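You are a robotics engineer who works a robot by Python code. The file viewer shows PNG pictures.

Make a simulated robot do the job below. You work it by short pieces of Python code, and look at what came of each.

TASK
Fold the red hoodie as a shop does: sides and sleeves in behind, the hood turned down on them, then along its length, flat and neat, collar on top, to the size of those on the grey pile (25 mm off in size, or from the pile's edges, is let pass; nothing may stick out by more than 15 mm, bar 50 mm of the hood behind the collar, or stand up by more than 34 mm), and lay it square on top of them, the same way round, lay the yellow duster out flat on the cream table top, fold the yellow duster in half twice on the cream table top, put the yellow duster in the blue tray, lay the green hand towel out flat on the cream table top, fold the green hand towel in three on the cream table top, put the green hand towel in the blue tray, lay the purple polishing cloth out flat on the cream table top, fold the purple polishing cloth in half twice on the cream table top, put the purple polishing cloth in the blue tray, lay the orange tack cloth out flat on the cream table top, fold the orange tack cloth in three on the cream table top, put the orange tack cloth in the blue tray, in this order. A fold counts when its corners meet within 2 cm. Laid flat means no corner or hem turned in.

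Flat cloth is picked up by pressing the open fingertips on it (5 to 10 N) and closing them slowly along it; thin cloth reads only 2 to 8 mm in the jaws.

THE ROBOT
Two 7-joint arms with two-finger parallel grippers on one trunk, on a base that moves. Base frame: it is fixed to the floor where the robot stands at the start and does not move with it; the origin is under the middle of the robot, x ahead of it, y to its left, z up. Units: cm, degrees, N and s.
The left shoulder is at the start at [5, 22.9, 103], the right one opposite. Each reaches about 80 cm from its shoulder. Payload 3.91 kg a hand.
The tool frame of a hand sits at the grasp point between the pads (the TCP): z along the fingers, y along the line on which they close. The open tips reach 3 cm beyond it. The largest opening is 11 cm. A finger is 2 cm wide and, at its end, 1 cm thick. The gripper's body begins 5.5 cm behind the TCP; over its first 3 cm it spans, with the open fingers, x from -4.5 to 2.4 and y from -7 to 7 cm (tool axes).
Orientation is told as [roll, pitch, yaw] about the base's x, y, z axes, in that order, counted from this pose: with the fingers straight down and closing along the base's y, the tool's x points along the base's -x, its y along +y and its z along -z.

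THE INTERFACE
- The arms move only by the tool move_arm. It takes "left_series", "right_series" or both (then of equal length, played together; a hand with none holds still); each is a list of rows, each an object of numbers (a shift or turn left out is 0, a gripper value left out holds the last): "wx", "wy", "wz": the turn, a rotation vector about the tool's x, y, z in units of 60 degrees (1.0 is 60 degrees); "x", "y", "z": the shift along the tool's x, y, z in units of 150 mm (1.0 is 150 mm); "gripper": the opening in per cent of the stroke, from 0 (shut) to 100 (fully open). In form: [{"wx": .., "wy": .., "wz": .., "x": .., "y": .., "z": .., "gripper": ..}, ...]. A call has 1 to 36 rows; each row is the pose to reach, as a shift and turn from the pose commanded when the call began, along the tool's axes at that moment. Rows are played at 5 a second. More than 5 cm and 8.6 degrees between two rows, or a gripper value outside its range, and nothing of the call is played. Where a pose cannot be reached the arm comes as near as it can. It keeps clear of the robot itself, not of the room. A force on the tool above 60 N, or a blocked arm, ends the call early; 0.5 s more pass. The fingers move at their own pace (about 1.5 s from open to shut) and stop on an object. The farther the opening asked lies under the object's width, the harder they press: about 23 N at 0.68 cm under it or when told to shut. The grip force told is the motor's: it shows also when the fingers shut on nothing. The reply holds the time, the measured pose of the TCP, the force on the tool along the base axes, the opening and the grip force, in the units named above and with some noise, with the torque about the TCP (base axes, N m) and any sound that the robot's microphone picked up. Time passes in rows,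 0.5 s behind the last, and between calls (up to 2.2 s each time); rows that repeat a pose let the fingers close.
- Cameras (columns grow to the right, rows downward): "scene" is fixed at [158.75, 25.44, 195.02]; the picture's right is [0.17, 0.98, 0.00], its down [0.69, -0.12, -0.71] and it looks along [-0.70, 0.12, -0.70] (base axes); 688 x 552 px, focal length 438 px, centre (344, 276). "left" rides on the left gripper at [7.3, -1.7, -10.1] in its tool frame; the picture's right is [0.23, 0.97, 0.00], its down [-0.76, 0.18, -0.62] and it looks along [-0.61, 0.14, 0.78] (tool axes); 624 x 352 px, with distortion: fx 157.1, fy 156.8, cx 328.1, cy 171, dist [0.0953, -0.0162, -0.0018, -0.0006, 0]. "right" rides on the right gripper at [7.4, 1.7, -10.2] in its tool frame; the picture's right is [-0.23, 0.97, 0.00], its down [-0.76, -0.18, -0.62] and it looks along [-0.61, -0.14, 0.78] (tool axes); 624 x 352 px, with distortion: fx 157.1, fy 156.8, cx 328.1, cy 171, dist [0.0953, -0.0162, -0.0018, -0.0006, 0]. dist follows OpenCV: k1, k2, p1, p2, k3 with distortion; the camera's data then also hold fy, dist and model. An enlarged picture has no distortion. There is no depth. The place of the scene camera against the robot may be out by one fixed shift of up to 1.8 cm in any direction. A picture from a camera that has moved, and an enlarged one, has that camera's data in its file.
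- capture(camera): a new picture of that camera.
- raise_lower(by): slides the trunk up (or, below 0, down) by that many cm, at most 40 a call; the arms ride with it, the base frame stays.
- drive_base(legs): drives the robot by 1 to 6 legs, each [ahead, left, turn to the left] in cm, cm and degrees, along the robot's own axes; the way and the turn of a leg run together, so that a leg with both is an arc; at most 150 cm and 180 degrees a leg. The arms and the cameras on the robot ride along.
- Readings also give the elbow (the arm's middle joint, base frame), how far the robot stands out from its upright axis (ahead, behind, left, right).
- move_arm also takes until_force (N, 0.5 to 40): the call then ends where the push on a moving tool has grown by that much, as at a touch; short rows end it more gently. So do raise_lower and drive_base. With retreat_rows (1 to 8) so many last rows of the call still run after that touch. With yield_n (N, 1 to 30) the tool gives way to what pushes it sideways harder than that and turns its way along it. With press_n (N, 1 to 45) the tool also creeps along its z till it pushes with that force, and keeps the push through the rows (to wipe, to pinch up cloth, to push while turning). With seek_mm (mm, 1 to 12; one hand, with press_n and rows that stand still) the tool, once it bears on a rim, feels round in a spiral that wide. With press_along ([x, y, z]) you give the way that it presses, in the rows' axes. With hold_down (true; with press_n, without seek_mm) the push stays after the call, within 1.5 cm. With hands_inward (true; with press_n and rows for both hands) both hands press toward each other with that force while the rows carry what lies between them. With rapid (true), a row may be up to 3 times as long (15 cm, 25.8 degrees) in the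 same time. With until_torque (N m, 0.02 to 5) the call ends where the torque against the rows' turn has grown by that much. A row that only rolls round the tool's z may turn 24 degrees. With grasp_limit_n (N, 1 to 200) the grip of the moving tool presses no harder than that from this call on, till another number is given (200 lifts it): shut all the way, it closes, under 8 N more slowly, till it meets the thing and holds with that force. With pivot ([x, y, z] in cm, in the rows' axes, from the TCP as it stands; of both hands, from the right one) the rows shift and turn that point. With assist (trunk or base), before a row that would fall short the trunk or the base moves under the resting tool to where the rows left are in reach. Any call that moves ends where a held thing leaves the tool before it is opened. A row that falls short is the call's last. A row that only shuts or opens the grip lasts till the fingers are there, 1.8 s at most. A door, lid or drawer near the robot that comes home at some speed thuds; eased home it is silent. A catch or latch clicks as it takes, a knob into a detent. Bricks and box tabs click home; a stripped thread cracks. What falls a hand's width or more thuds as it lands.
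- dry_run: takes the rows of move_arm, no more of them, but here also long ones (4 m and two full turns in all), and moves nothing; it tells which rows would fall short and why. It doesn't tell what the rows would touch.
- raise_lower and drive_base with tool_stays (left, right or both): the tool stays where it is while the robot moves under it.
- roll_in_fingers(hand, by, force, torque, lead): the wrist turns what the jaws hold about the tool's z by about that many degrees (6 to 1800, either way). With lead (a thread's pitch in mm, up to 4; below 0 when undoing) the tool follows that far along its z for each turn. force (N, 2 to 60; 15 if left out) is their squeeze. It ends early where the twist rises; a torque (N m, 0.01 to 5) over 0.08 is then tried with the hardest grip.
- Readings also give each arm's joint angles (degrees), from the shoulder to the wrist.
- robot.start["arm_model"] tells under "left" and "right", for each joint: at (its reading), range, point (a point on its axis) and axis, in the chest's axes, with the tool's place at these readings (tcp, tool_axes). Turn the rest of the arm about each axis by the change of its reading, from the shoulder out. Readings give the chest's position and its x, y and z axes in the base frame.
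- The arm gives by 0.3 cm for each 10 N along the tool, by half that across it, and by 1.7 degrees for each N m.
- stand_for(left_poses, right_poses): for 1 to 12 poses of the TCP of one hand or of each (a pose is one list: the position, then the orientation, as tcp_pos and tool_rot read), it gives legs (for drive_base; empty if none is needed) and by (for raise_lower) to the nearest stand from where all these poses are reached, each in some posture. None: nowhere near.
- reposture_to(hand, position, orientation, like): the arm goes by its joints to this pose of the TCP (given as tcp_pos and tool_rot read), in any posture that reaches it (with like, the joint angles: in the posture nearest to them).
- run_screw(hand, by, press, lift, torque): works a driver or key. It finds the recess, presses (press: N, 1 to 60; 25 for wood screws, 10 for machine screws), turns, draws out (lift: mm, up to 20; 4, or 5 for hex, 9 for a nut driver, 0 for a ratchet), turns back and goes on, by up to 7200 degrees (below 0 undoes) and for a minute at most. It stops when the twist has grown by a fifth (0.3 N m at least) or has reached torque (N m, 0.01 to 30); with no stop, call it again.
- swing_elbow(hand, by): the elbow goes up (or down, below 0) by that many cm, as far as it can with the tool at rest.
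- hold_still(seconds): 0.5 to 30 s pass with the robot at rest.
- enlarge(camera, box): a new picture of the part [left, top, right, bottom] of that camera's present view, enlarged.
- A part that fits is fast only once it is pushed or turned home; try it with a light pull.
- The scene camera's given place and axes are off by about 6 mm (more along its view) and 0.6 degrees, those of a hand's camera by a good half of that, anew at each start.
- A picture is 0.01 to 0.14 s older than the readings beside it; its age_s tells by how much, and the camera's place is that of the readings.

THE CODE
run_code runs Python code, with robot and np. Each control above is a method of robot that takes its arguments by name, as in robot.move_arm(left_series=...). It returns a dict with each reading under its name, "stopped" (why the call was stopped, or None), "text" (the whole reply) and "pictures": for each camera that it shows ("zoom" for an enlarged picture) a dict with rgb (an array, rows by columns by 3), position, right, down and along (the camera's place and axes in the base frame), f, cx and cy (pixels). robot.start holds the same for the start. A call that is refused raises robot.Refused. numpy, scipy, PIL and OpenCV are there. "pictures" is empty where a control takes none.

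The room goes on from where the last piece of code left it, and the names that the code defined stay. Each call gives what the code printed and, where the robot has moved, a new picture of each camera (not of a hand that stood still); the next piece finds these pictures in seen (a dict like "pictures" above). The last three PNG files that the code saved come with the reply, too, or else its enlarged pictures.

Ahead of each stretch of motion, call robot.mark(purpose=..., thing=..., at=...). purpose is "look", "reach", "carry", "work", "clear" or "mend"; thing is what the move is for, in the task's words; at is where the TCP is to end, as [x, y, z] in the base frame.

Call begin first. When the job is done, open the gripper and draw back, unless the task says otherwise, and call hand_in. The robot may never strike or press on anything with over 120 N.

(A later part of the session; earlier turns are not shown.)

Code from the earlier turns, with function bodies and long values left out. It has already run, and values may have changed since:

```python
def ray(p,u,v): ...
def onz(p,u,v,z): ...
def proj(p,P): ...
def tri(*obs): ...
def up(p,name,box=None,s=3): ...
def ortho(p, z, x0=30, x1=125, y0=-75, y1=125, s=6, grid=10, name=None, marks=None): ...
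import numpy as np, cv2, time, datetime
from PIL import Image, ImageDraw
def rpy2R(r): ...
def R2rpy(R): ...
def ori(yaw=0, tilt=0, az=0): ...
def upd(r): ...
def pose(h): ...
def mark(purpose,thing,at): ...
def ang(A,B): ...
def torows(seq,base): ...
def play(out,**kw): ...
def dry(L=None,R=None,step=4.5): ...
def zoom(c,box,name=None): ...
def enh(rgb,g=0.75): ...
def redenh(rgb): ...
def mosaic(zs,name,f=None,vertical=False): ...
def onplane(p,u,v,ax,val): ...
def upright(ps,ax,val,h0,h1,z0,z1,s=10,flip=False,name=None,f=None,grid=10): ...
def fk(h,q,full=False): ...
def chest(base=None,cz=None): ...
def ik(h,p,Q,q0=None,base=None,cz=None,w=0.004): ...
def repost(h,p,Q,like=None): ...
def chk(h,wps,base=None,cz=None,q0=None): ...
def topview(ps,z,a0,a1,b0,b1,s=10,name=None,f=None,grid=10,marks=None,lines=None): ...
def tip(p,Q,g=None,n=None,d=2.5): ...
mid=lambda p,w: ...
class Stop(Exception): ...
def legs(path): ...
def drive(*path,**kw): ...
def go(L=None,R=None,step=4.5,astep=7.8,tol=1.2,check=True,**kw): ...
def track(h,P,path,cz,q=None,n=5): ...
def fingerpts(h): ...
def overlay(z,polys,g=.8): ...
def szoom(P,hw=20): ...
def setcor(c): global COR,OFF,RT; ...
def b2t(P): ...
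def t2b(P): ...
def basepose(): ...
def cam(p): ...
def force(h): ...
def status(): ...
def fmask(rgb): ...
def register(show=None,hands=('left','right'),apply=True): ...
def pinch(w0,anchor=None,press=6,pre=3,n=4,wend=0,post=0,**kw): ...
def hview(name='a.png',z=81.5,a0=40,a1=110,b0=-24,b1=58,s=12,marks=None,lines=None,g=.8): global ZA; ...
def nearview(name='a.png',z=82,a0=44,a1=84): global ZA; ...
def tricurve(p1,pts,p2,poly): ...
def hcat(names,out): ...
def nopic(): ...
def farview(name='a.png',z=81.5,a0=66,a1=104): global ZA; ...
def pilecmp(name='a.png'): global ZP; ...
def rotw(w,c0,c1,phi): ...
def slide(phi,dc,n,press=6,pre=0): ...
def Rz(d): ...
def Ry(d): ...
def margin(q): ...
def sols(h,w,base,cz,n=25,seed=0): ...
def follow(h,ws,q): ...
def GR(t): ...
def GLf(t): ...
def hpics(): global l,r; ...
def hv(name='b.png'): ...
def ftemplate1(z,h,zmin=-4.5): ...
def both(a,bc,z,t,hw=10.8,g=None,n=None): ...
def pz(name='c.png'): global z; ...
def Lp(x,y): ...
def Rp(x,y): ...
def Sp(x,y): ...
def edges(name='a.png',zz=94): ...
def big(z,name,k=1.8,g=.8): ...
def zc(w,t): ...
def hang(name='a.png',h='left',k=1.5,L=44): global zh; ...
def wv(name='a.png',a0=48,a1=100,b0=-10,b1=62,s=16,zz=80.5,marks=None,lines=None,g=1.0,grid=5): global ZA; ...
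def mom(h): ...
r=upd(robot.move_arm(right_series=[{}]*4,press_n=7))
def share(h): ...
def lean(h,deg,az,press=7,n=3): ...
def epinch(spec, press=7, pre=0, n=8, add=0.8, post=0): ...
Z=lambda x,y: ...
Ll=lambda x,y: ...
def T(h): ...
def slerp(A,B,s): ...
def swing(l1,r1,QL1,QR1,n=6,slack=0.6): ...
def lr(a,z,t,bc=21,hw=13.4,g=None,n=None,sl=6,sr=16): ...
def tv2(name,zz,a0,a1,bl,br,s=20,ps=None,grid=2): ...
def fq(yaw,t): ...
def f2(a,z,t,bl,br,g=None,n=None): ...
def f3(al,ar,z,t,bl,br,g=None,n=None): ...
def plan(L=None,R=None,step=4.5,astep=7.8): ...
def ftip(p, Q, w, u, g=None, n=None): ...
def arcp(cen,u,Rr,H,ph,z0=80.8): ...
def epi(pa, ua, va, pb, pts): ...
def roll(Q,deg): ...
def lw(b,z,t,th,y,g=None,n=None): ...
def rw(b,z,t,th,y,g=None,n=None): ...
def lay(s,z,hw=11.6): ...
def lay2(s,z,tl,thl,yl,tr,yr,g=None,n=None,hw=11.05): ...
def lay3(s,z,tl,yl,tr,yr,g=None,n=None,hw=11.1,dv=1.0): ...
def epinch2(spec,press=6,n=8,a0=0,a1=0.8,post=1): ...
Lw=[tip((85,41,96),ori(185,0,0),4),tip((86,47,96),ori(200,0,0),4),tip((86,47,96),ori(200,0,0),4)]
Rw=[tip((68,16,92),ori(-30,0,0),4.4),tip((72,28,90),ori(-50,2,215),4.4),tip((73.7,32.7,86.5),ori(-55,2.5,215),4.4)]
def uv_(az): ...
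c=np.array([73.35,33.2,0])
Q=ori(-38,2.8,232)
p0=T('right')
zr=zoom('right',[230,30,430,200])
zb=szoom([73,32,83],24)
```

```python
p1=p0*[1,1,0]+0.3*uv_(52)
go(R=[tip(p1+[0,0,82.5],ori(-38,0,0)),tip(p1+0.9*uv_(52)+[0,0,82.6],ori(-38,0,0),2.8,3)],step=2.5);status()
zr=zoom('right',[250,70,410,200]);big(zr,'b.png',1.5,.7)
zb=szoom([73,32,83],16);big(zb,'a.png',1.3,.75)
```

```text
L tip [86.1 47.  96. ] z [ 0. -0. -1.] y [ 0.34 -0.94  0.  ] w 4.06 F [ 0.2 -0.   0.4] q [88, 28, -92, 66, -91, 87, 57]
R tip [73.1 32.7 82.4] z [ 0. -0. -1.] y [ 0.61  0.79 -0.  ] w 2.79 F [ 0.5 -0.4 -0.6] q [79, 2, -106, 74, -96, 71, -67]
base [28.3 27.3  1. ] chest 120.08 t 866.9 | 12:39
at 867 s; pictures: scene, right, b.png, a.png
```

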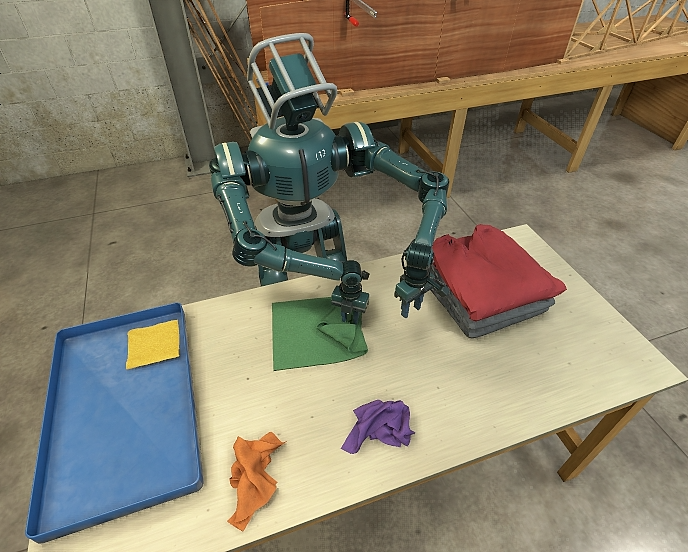

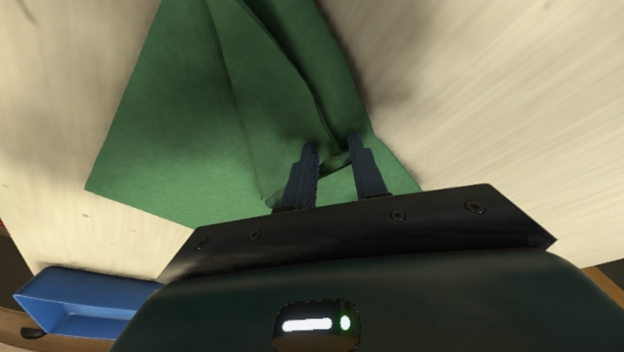

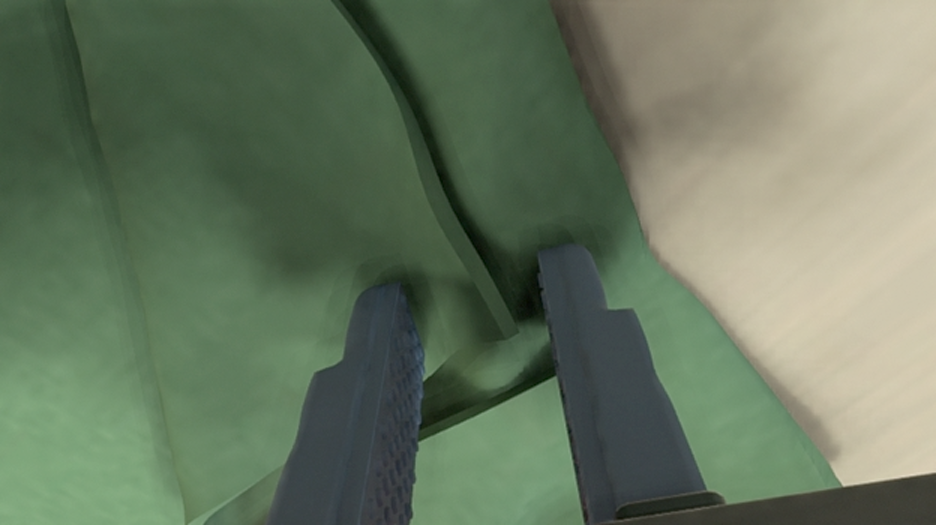

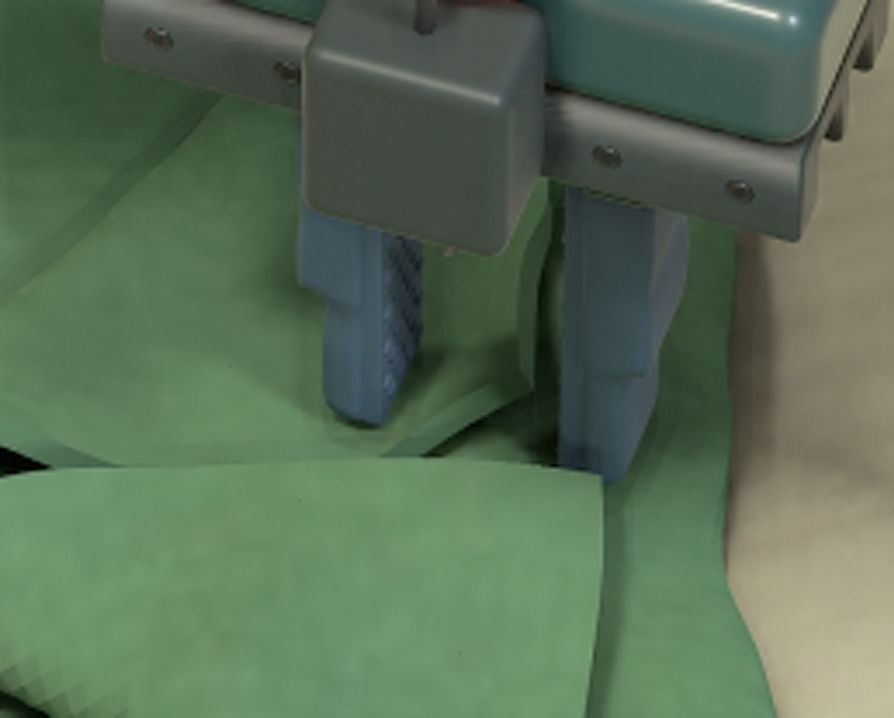

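```python
p1=T('right')*[1,1,0]
go(R=[tip(p1+1.2*uv_(232)+[0,0,82.55],ori(-38,0,0),0,6)]);rr=upd(robot.move_arm(right_series=[{}]*2));status()
p0=T('right')
go(R=[tip(p0+1.5*uv_(215)+[0,0,3],ori(-38,0,0),0)],step=2.5);status()
zr=zoom('right',[230,30,430,200]);big(zr,'b.png',1.4,.7)
zb=szoom([73,32,83],24);big(zb,'a.png',1.3,.75)
```

```text
L tip [86.1 47.  96. ] z [ 0. -0. -1.] y [ 0.34 -0.94  0.  ] w 4.06 F [-0.  -0.2 -0.3] q [88, 28, -92, 66, -91, 87, 57]
R tip [72.3 31.7 82.5] z [-0.01  0.   -1.  ] y [ 0.61  0.79 -0.  ] w 0.54 F [-0.9  0.8 -0.9] q [80, 5, -106, 78, -97, 71, -66]
base [28.3 27.3  1. ] chest 120.08 t 869.0 | 12:40
L tip [86.1 47.  96. ] z [ 0. -0. -1.] y [ 0.34 -0.94  0.  ] w 4.06 F [-1.1 -0.4 -1.6] q [88, 28, -92, 66, -91, 87, 57]
R tip [71.2 31.  85.5] z [ 0.  0. -1.] y [0.61 0.79 0.  ] w 0.54 F [-1.1 -0.5  0.3] q [83, 8, -105, 85, -96, 73, -62]
base [28.3 27.3  1. ] chest 120.08 t 869.8 | 12:40
at 870 s; pictures: scene, right, b.png, a.png
```

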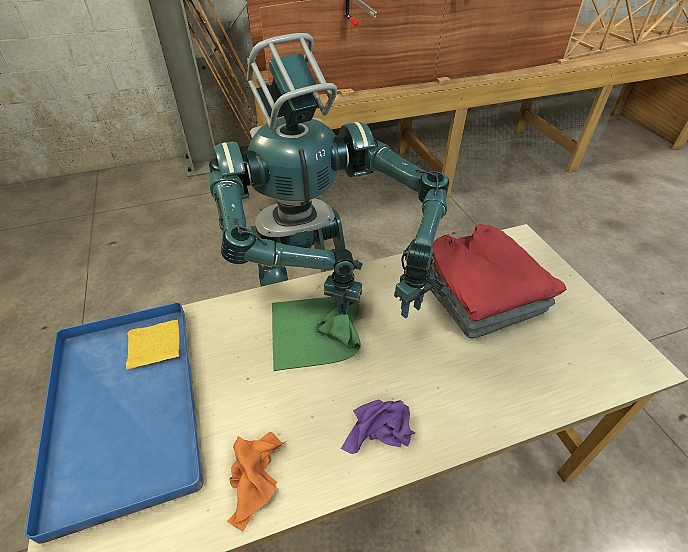

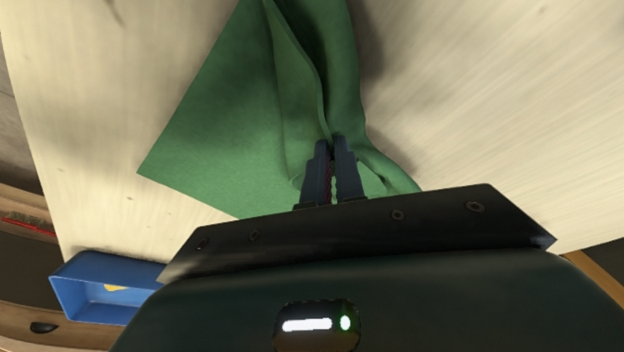

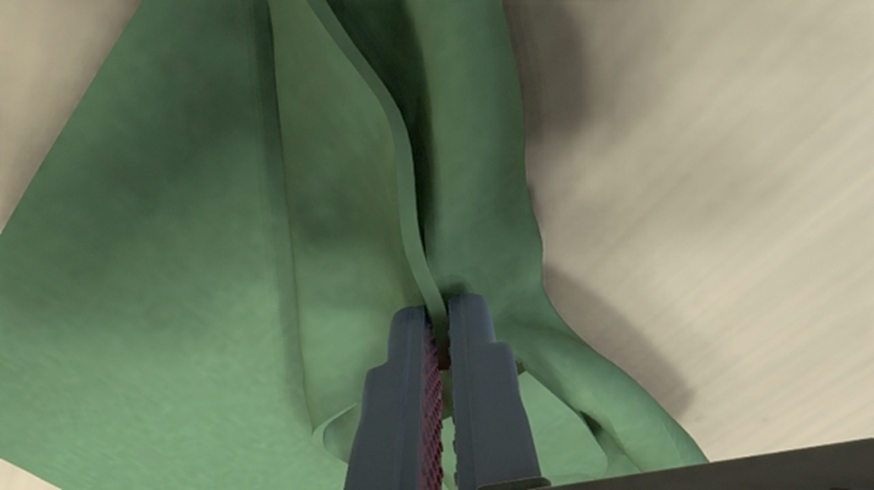

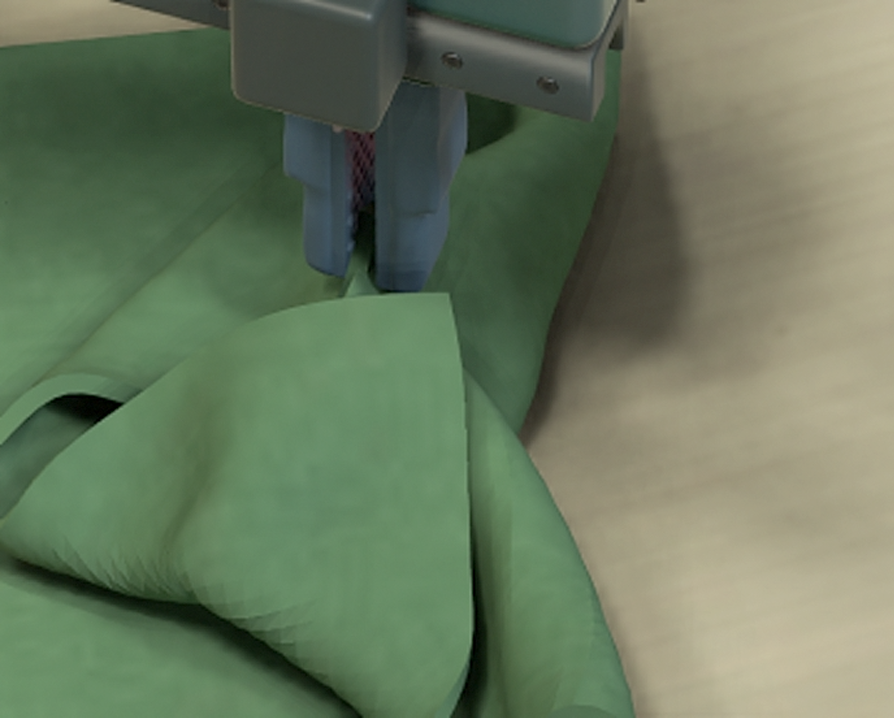

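```python
p1=p0*[1,1,0]
go(R=[tip(p1+[0,0,83.3],ori(-38,0,0)),tip(p1+0.5*uv_(52)+[0,0,83.3],ori(-38,0,0),1.7,3)],step=2.5)
zr=zoom('right',[270,90,390,190]);big(zr,'c.png',1.3,.7)
zb=szoom([73,32,83],12);big(zb,'a.png',1.2,.75);status()
```

```text
L tip [86.1 47.  96. ] z [ 0. -0. -1.] y [ 0.34 -0.94  0.  ] w 4.06 F [ 0.6  0.7 -0.6] q [88, 28, -92, 66, -91, 87, 57]
R tip [72.5 31.9 83.4] z [-0. -0. -1.] y [ 0.62  0.79 -0.  ] w 1.73 F [-0.2  0.2  0.2] q [80, 4, -106, 78, -96, 72, -65]
base [28.3 27.3  1. ] chest 120.08 t 871.1 | 12:40
at 871 s; pictures: scene, right, c.png, a.png
```

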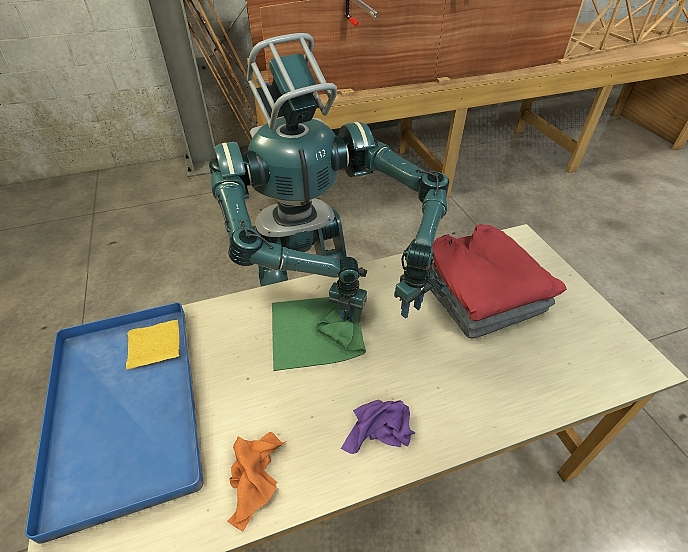

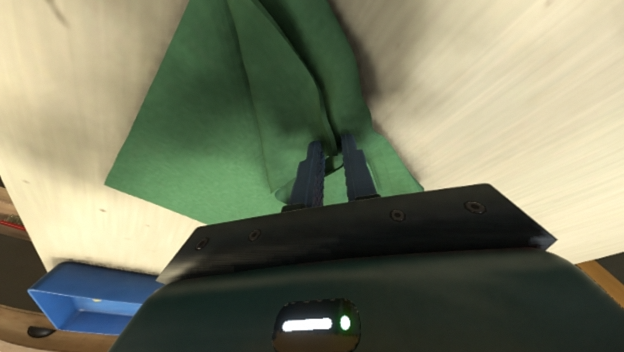

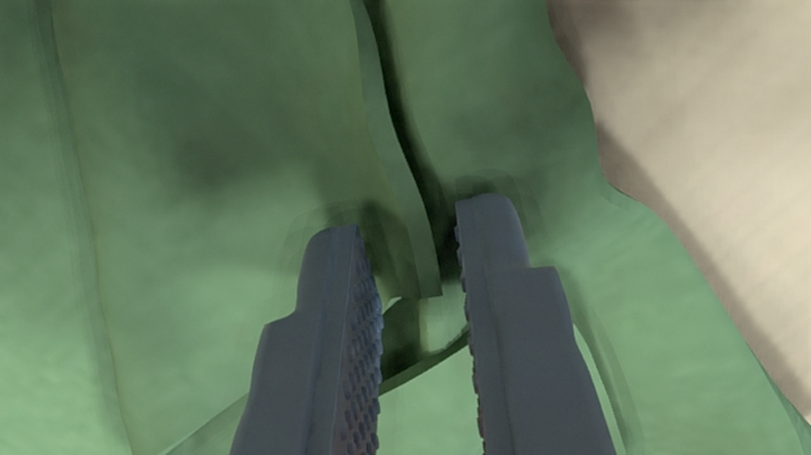

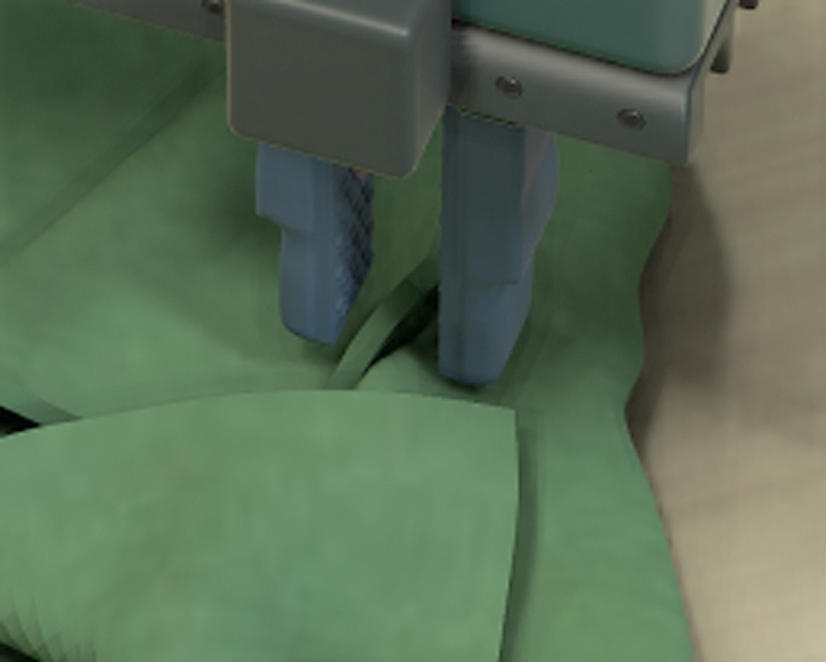

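```python
X,e_=tri((zr,430/1.3,296/1.3),(zb,415/1.2,283/1.2));print(X,e_)
F1,e2=tri((zr,470/1.3,335/1.3),(zb,443/1.2,378/1.2));print('finger corner',F1,e2,T('right'))
p,Qr=pose('right');print(Qr.T@(X-p))
```

```text
[72.82595067 32.02806494 84.07322282] [0.17, 0.17]
finger corner [74.44127699 31.75751437 83.5689822 ] [0.04, 0.04] [72.49296828 31.94534062 83.38000381]
[-0.21041046  0.26980265  1.80630904]
at 871 s; pictures: none, as the robot has not moved
```

```python
p1=T('right')*[1,1,0]
go(R=[tip(p1+0.4*uv_(232)+[0,0,83.3],ori(-38,0,0),0,4)]);rr=upd(robot.move_arm(right_series=[{}]*1));status()
p0=T('right')
go(R=[tip(p0+2.5*uv_(215)+[0,0,3],ori(-38,0,0),0)],step=2.5);status()
zr=zoom('right',[230,30,430,200]);big(zr,'b.png',1.4,.7)
zb=szoom([73,32,83],24);big(zb,'a.png',1.3,.75)
```

```text
L tip [86.1 47.  96. ] z [ 0. -0. -1.] y [ 0.34 -0.94  0.  ] w 4.06 F [-0.2  0.   0.5] q [88, 28, -92, 66, -91, 87, 57]
R tip [72.2 31.6 83.4] z [-0. -0. -1.] y [ 0.61  0.79 -0.  ] w 0.47 F [ 0.7  0.8 -0.1] q [80, 5, -106, 79, -97, 72, -65]
base [28.3 27.3  1. ] chest 120.08 t 872.5 | 12:41
L tip [86.1 47.  95.9] z [ 0. -0. -1.] y [ 0.34 -0.94  0.  ] w 4.06 F [-0.5  0.9 -0.8] q [88, 28, -92, 66, -91, 87, 57]
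R tip [70.2 30.3 86.5] z [-0. -0. -1.] y [ 0.61  0.79 -0.  ] w 0.47 F [ 0.4 -0.6  0.3] q [84, 10, -105, 89, -96, 74, -60]
base [28.3 27.3  1. ] chest 120.08 t 873.4 | 12:41
at 874 s; pictures: scene, right, b.png, a.png
```

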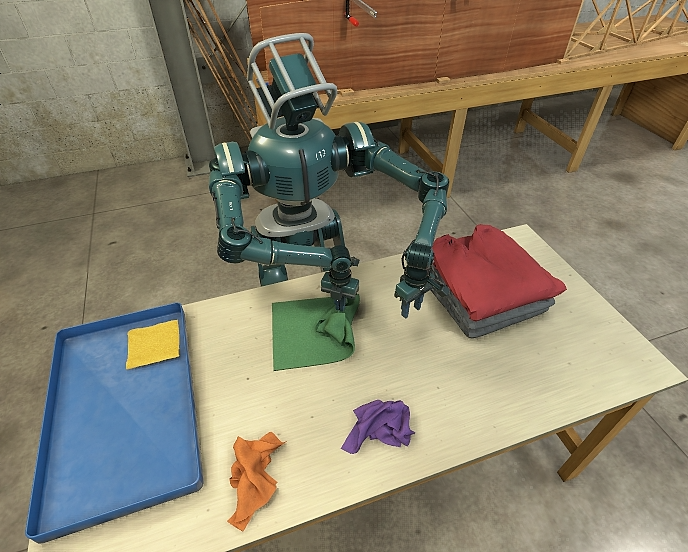

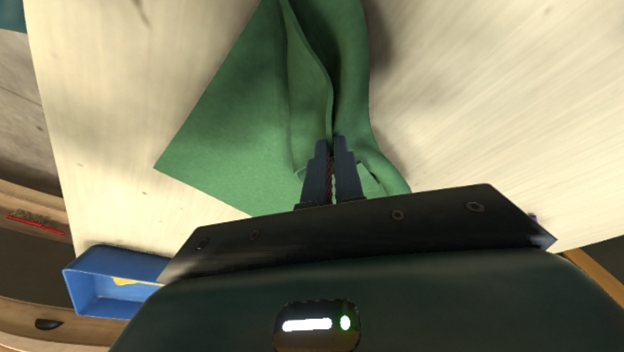

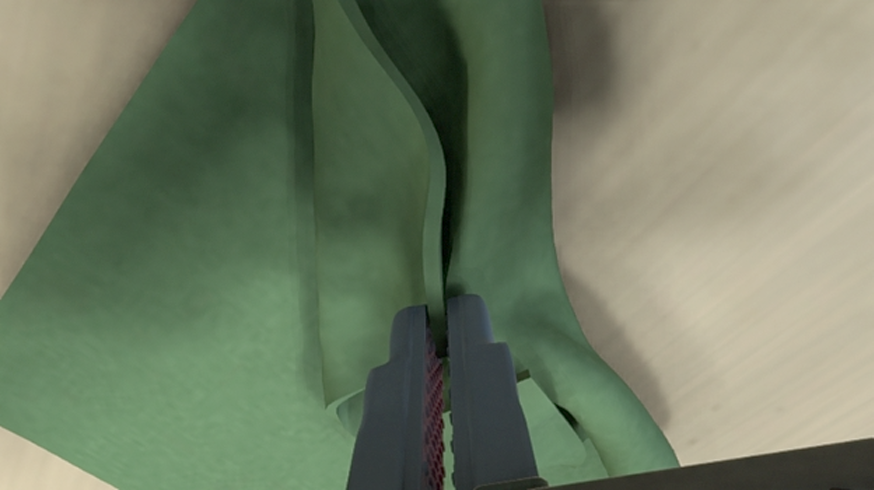

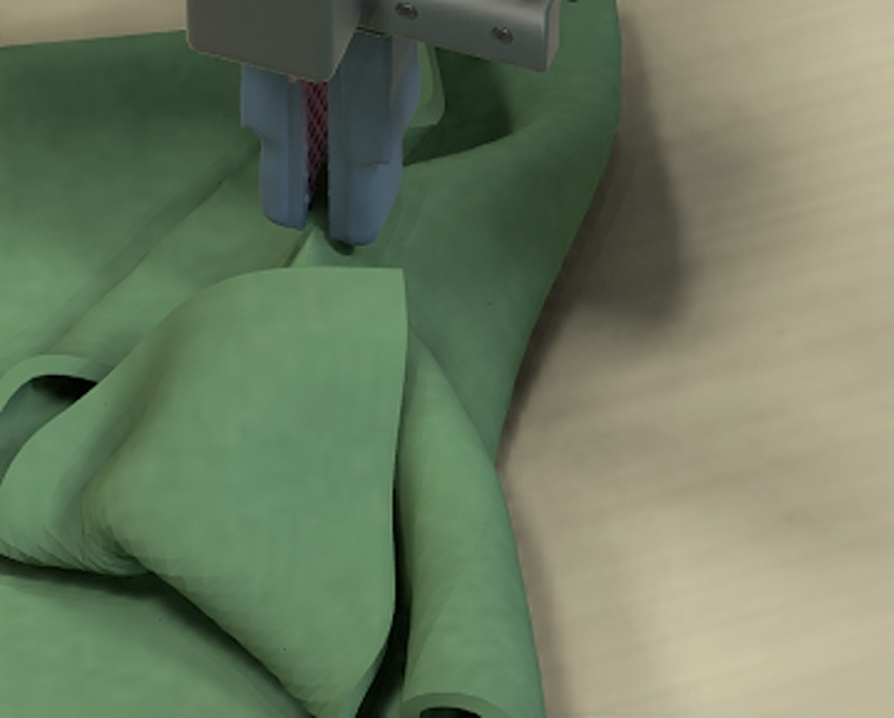

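```python
Rw=[tip((70.8,30,94),ori(-38,0,0)),tip((70.5,27,102),ori(-38,5,80)),tip((70,24,107),ori(-38,10,80))]
Lw=[tip((88,48,97),ori(170,15,-100),4.2),tip((89,46,98),ori(130,35,-100),4.2),tip((89,43,98),ori(95,55,-100),4.2)]
chk('left',Lw);print(dry(L=Lw,R=Rw)['text'])
go(R=Rw,step=3);status()
for i in range(2): zb=szoom([72,22,93],44)
big(zb,'a.png',1.5,.75)
```

```text
l [88. 49. 99.] [ 85  29 -84  55 -82  87  14] err 0.0 elbow [ 61.  64. 118.]
l [ 89.  47. 100.] [ 80  26 -72  40 -71  90 -38] err 0.0 elbow [ 61.  62. 116.]
l [89. 45. 99.] [ 75  19 -62  23 -62  95 -83] err 0.0 elbow [ 62.  59. 113.]
dry 17 rows: every row is in reach
every row is in reach
L tip [86.1 47.  95.9] z [ 0. -0. -1.] y [ 0.34 -0.94  0.  ] w 4.06 F [ 0.4 -0.8 -0.2] q [88, 28, -92, 66, -91, 87, 57]
R tip [ 70.   24.1 106.8] z [ 0.04  0.17 -0.99] y [0.62 0.77 0.15] w 0.46 F [-1.5  0.1  0.2] q [101, 30, -88, 106, -79, 84, -64]
base [28.3 27.3  1. ] chest 120.02 t 875.9 | 12:42
at 877 s; pictures: scene, right, a.png
```

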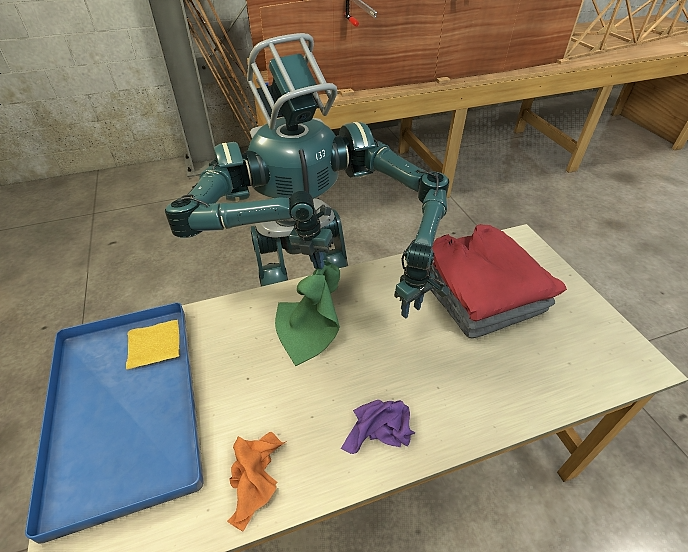

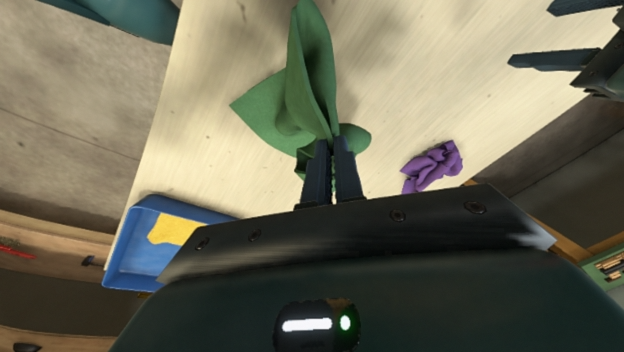

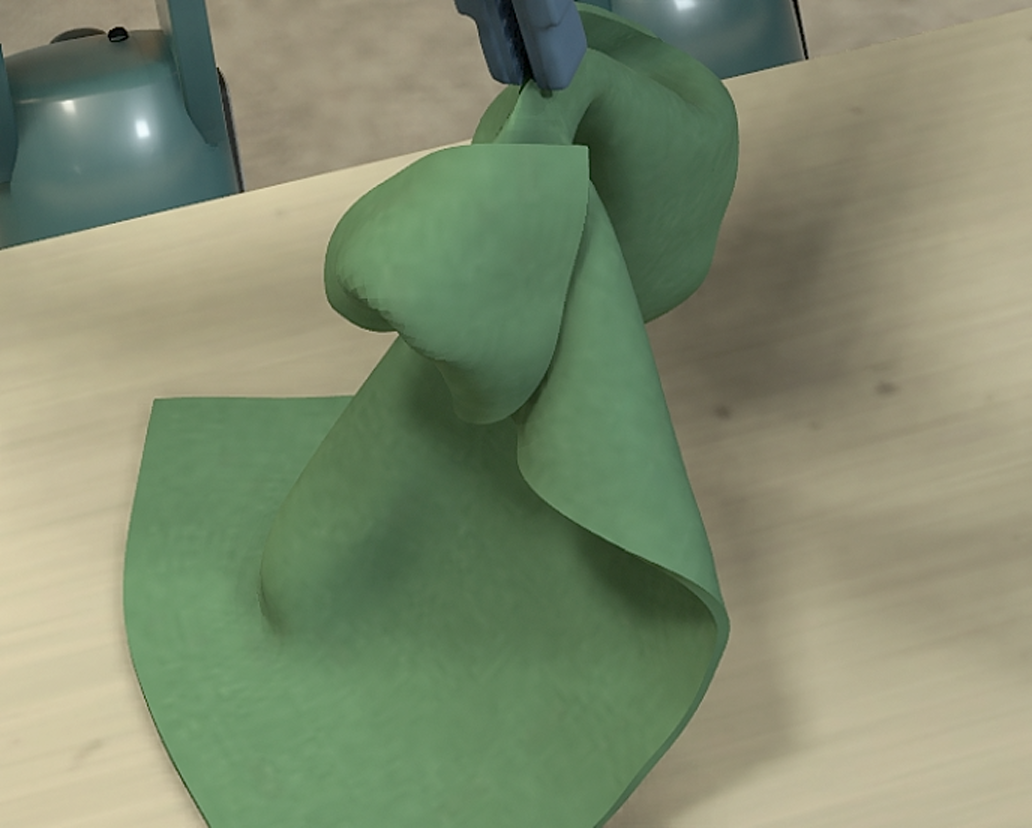

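```python
mark('mend','green hand towel',[74,27,106])
Lw=[tip((85,47,100),ori(160,18,-105),4.0),tip((82,44,104),ori(118,45,-105),4.0),tip((78,39,106.5),ori(75,76,-105),4.0)]
chk('left',Lw);print(dry(L=Lw)['text'])
go(L=Lw,step=3.5);status()
zl=zoom('left',[240,20,420,170]);big(zl,'c.png',1.6,.65)
zb=szoom([73,24,104],18);big(zb,'a.png',1.3,.75)
```

```text
l [ 85.  48. 102.] [ 86  34 -81  65 -79  90  10] err 0.0 elbow [ 60.  66. 118.]
l [ 82.  46. 106.] [ 76  38 -65  66 -62  91 -35] err 0.0 elbow [ 58.  68. 115.]
l [ 79.  41. 107.] [ 57  37 -46  72 -47  87 -78] err 0.0 elbow [ 55.  68. 107.]
dry 20 rows: every row is in reach
every row is in reach
L tip [ 77.8  38.9 106.3] z [-0.25 -0.94 -0.25] y [-0.97  0.26  0.  ] w 4.06 F [ 0.   0.1 -0.2] q [59, 38, -50, 71, -45, 86, -80]
R tip [ 70.   24.1 106.7] z [ 0.04  0.17 -0.99] y [0.62 0.77 0.15] w 0.46 F [ 0.4 -0.4 -0.2] q [101, 30, -88, 106, -79, 84, -64]
base [28.3 27.3  1. ] chest 120.02 t 881.7 | 12:43
at 882 s; pictures: scene, left, c.png, a.png
```

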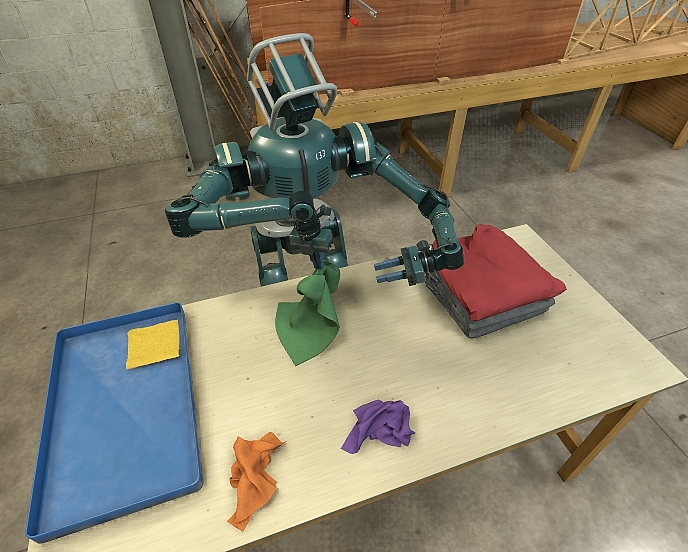

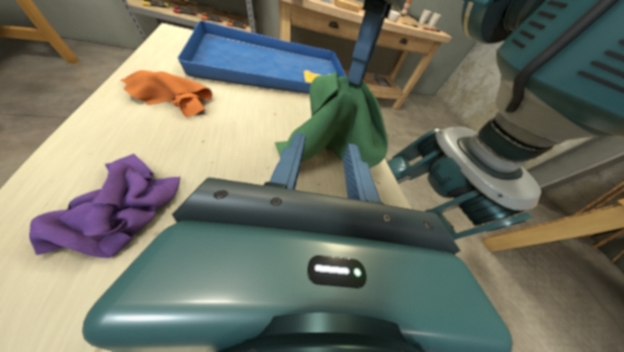

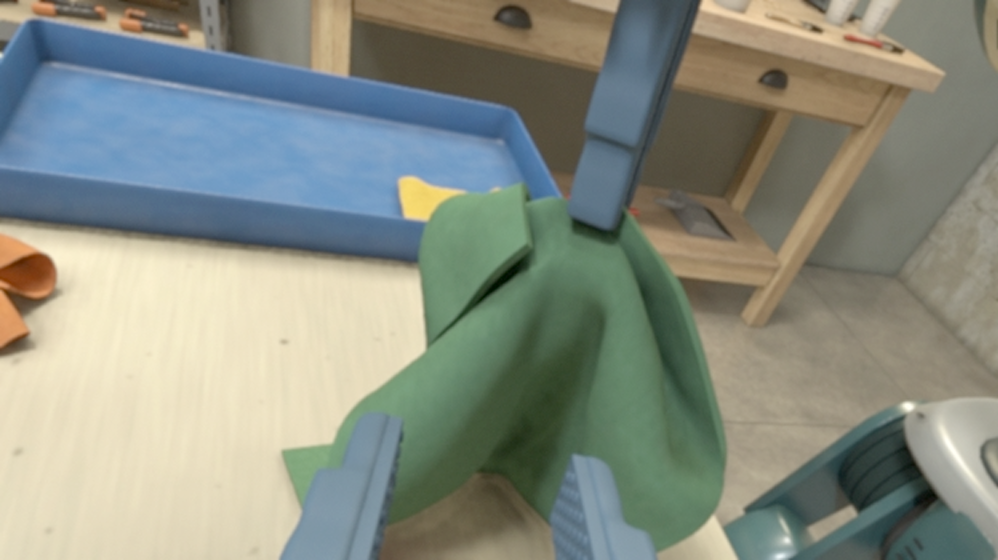

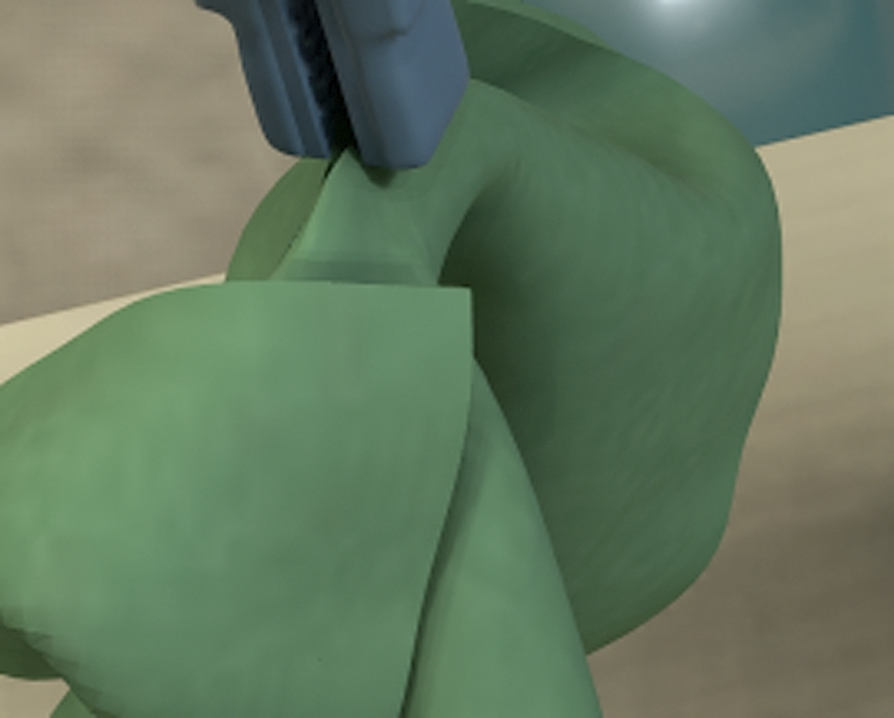

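```python
zl=zoom('left',[300,55,370,125]);big(zl,'c.png',1.6,.6)
zl1=zoom('left',[240,20,420,170])
c=tri((zb,471/1.3,289/1.3),(zl1,529/1.6,246/1.6));print(c)
hem=np.array([(471,289),(300,283),(170,290),(100,322)])/1.3
for uv in((524,215),(522,186)): print('hem',epi(zl1,uv[0]/1.6,uv[1]/1.6,zb,hem))
lo=np.array([(471,289),(472,390),(455,490),(425,600),(402,715)])/1.3
for uv in((490,278),(460,315),(430,345)): print('long',epi(zl1,uv[0]/1.6,uv[1]/1.6,zb,lo))
print(T('right'))
```

```text
(array([ 72.8242791 ,  24.56883438, 104.98419882]), [0.37, 0.37])
hem (array([ 73.41853894,  24.34788992, 105.88238592]), 0.16)
hem (array([ 73.72056304,  23.83873188, 106.56981735]), 0.0)
long (array([ 74.09438171,  23.74368015, 102.75774983]), 0.0)
long (array([ 74.79946953,  22.81375113, 100.30777782]), 0.0)
long (array([75.5063833 , 22.64356947, 98.93839384]), 0.59)
[ 70.03719134  24.09788589 106.71705277]
at 882 s; pictures: c.png
```

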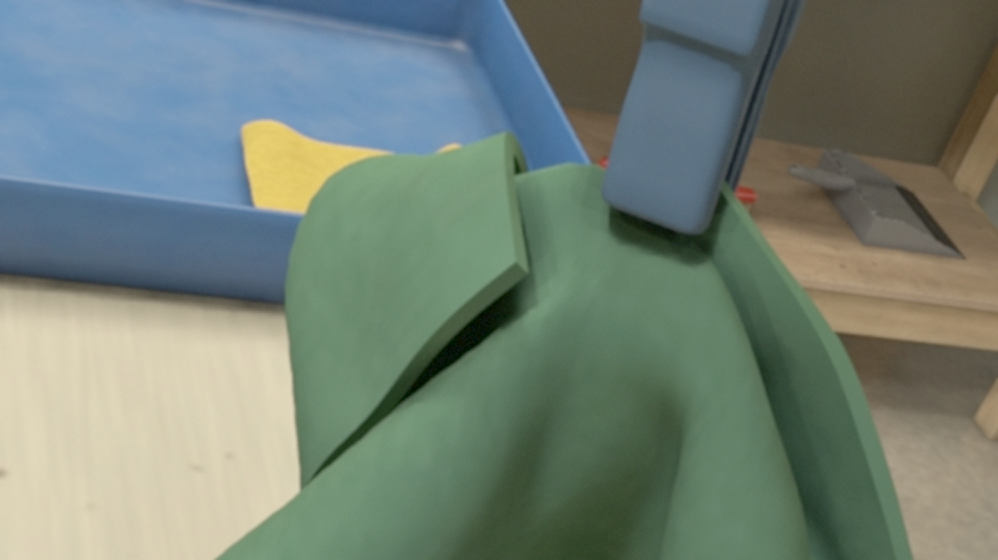

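```python
mark('mend','green hand towel',[81,12,84])
Lw=[tip((76,47,108),ori(100,55,-105),4.0),tip((70,55,108),ori(135,25,-105),4.0),tip((66,56,108),ori(165,10,-105),4.0)]
go(L=Lw[:1],step=4.5)
Rw=[tip((71,31,99),ori(-38,5,80)),tip((72,38,90),ori(-38,0,80)),tip((72.5,41,86),ori(-38,0,80)),tip((72.5,41.5,86.5),ori(-38,0,80),3.5,3),tip((74,38,95),ori(-28,0,80),4),tip((80,14,93),ori(-5,0,80),4)]
Lw=[tip((72,53,109),ori(120,38,-105),4.0),tip((67,57,109),ori(140,22,-105),4.0),tip((65,58,109),ori(150,14,-105),4.0),tip((65,58,109),ori(155,10,-105),4.0),tip((63,55,107),ori(165,6,-105),4.0),tip((58,36,100),ori(178,0,-105),4.0)]
print(dry(L=Lw,R=Rw)['text'])
go(L=Lw,R=Rw,step=3.8);status()
wv('a.png',48,100,-4,62,s=15,zz=80.5,g=.8)
hpics();topview([r],80.5,50,92,0,24,s=22,name='b.png',grid=2,f=lambda x:enh(x,.8));
```

```text
dry 22 rows: every row is in reach
every row is in reach
L tip [58.  36.  99.9] z [ 0.   -0.01 -1.  ] y [-0.03 -1.    0.01] w 4.06 F [-0.2 -0.8 -0.1] q [84, 32, -81, 131, -90, 97, 95]
R tip [79.9 14.  93.2] z [-0.  0. -1.] y [0.08 1.   0.  ] w 4.04 F [ 0.2 -0.3  0.3] q [90, 31, -100, 85, -89, 80, -120]
base [28.3 27.3  1. ] chest 120.08 t 888.2 | 12:45
at 888 s; pictures: scene, right, left, a.png, b.png
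```

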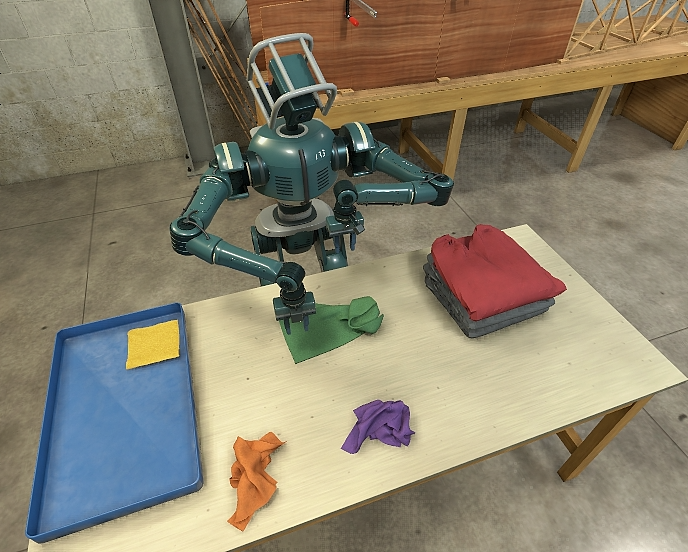

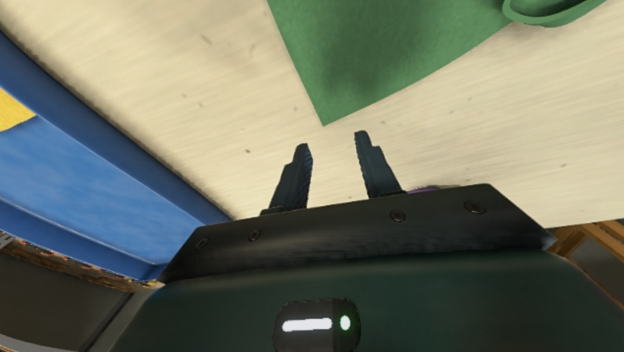

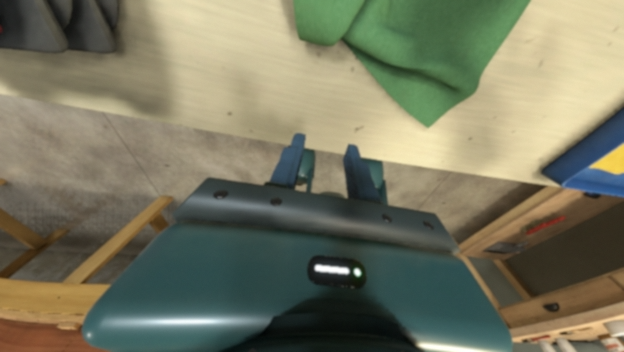

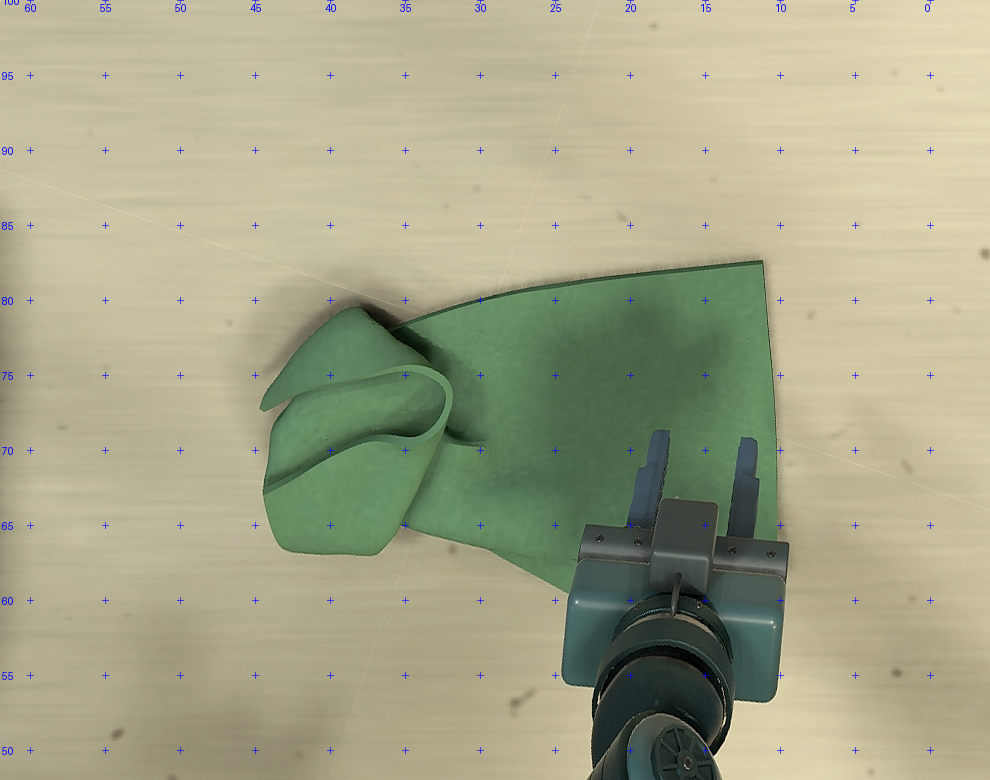

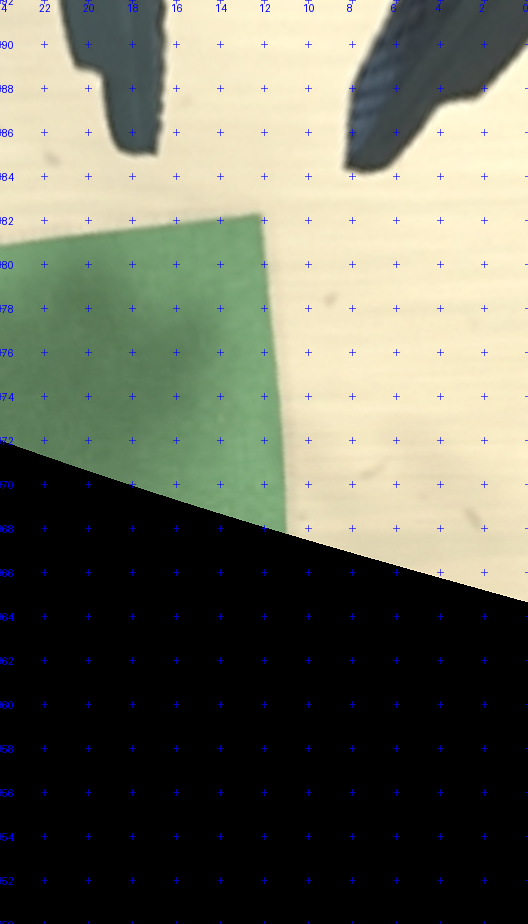

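```python
zl=zoom('left',[350,20,540,150]);big(zl,'c.png',1.4,.7)
topview([zl],80.5,50,76,4,30,s=28,name='b.png',grid=2,f=lambda x:enh(x,.8));
```

```text
at 888 s; pictures: c.png, b.png
```

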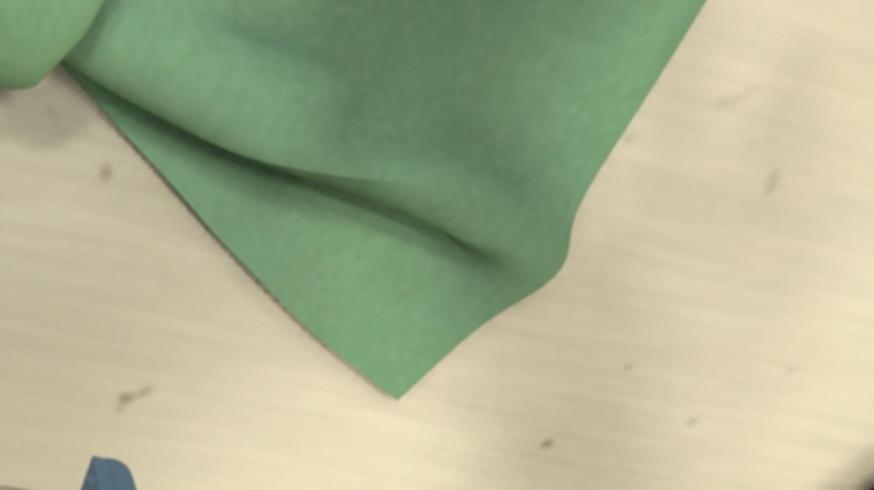

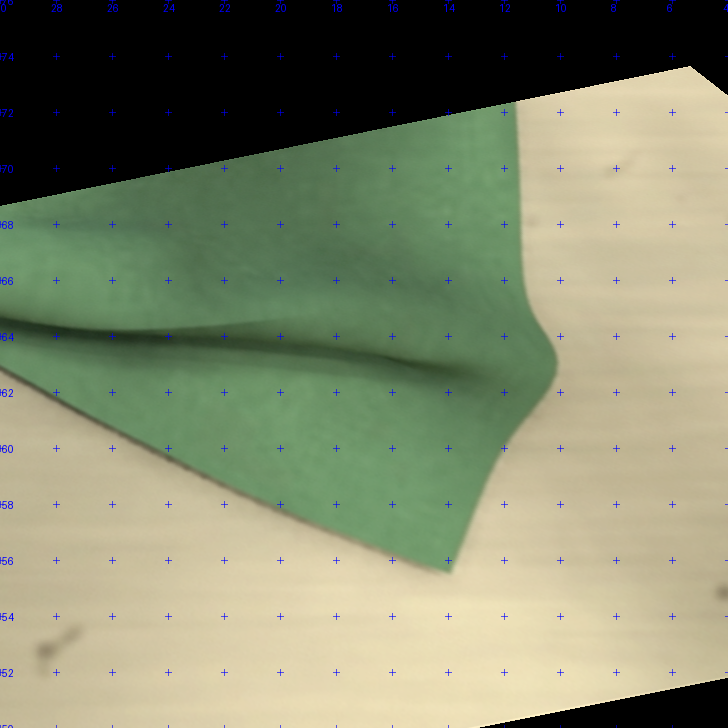

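```python
uL,uR=uv_(71),uv_(96)
cL=np.array([57.3,13.3,0])+0.5*uL;cR=np.array([80.5,12.0,0])+0.5*uR
QL=ori(161,3.7,71);QR=ori(6,3.7,96)
Lw=[tip((56.5,22,92),ori(168,2,71),4.2),tip(cL+[0,0,85],QL,4.2),tip(cL+[0,0,81.0],QL,4.2)]
Rw=[tip((81,13,89),ori(2,2,96),4.2),tip(cR+[0,0,85],QR,4.2),tip(cR+[0,0,81.0],QR,4.2)]
chk('left',Lw);chk('right',Rw);print(dry(L=Lw,R=Rw)['text'])
```

```text
l [56. 22. 94.] [  78    3  -93  111 -103   93   96] err 0.0 elbow [ 63.  50. 113.]
l [57. 14. 87.] [  72  -13 -100   88 -108   87   83] err 0.0 elbow [ 61.  42. 110.]
l [57. 14. 83.] [  68  -13 -104   84 -111   83   82] err 0.0 elbow [ 61.  42. 109.]
r [81. 13. 91.] [  86   31 -101   82  -90   75 -130] err 0.0 elbow [ 62.  -9. 118.]
r [80. 12. 87.] [  82   32 -102   81  -92   70 -136] err 0.0 elbow [ 61. -10. 116.]
r [80. 12. 83.] [  78   30 -103   77  -94   66 -137] err 0.0 elbow [ 61.  -9. 114.]
dry 8 rows: every row is in reach
every row is in reach
at 888 s; pictures: scene
```

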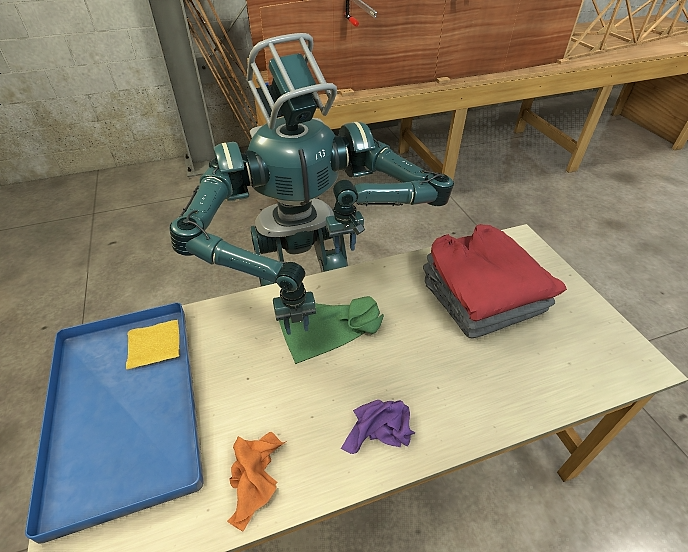

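```python
go(L=Lw,R=Rw,step=3.5)
rr=upd(robot.move_arm(left_series=[{}]*4,right_series=[{}]*4,press_n=6))
status();print(share('left')[0]@uL,share('right')[0]@uR)
zl=zoom('left',[250,80,410,190]);zr=zoom('right',[250,80,410,190])
Image.fromarray(enh(np.vstack([zl['rgb'],zr['rgb']]),.8)).save('b.png')
```

```text
L tip [57.4 13.8 80.7] z [ 0.02  0.07 -1.  ] y [-0.33 -0.94 -0.07] w 4.24 F [0.2 0.7 7.3] q [68, -14, -104, 82, -111, 83, 81]
R tip [80.4 12.7 80.6] z [-0.    0.06 -1.  ] y [-0.1   0.99  0.06] w 4.24 F [-1.1 -1.4  6.4] q [77, 30, -103, 75, -94, 66, -138]
base [28.3 27.3  1. ] chest 120.06 t 891.8 | 12:46
0.28570149205648954 0.563173939315781
at 892 s; pictures: scene, right, left, b.png
```

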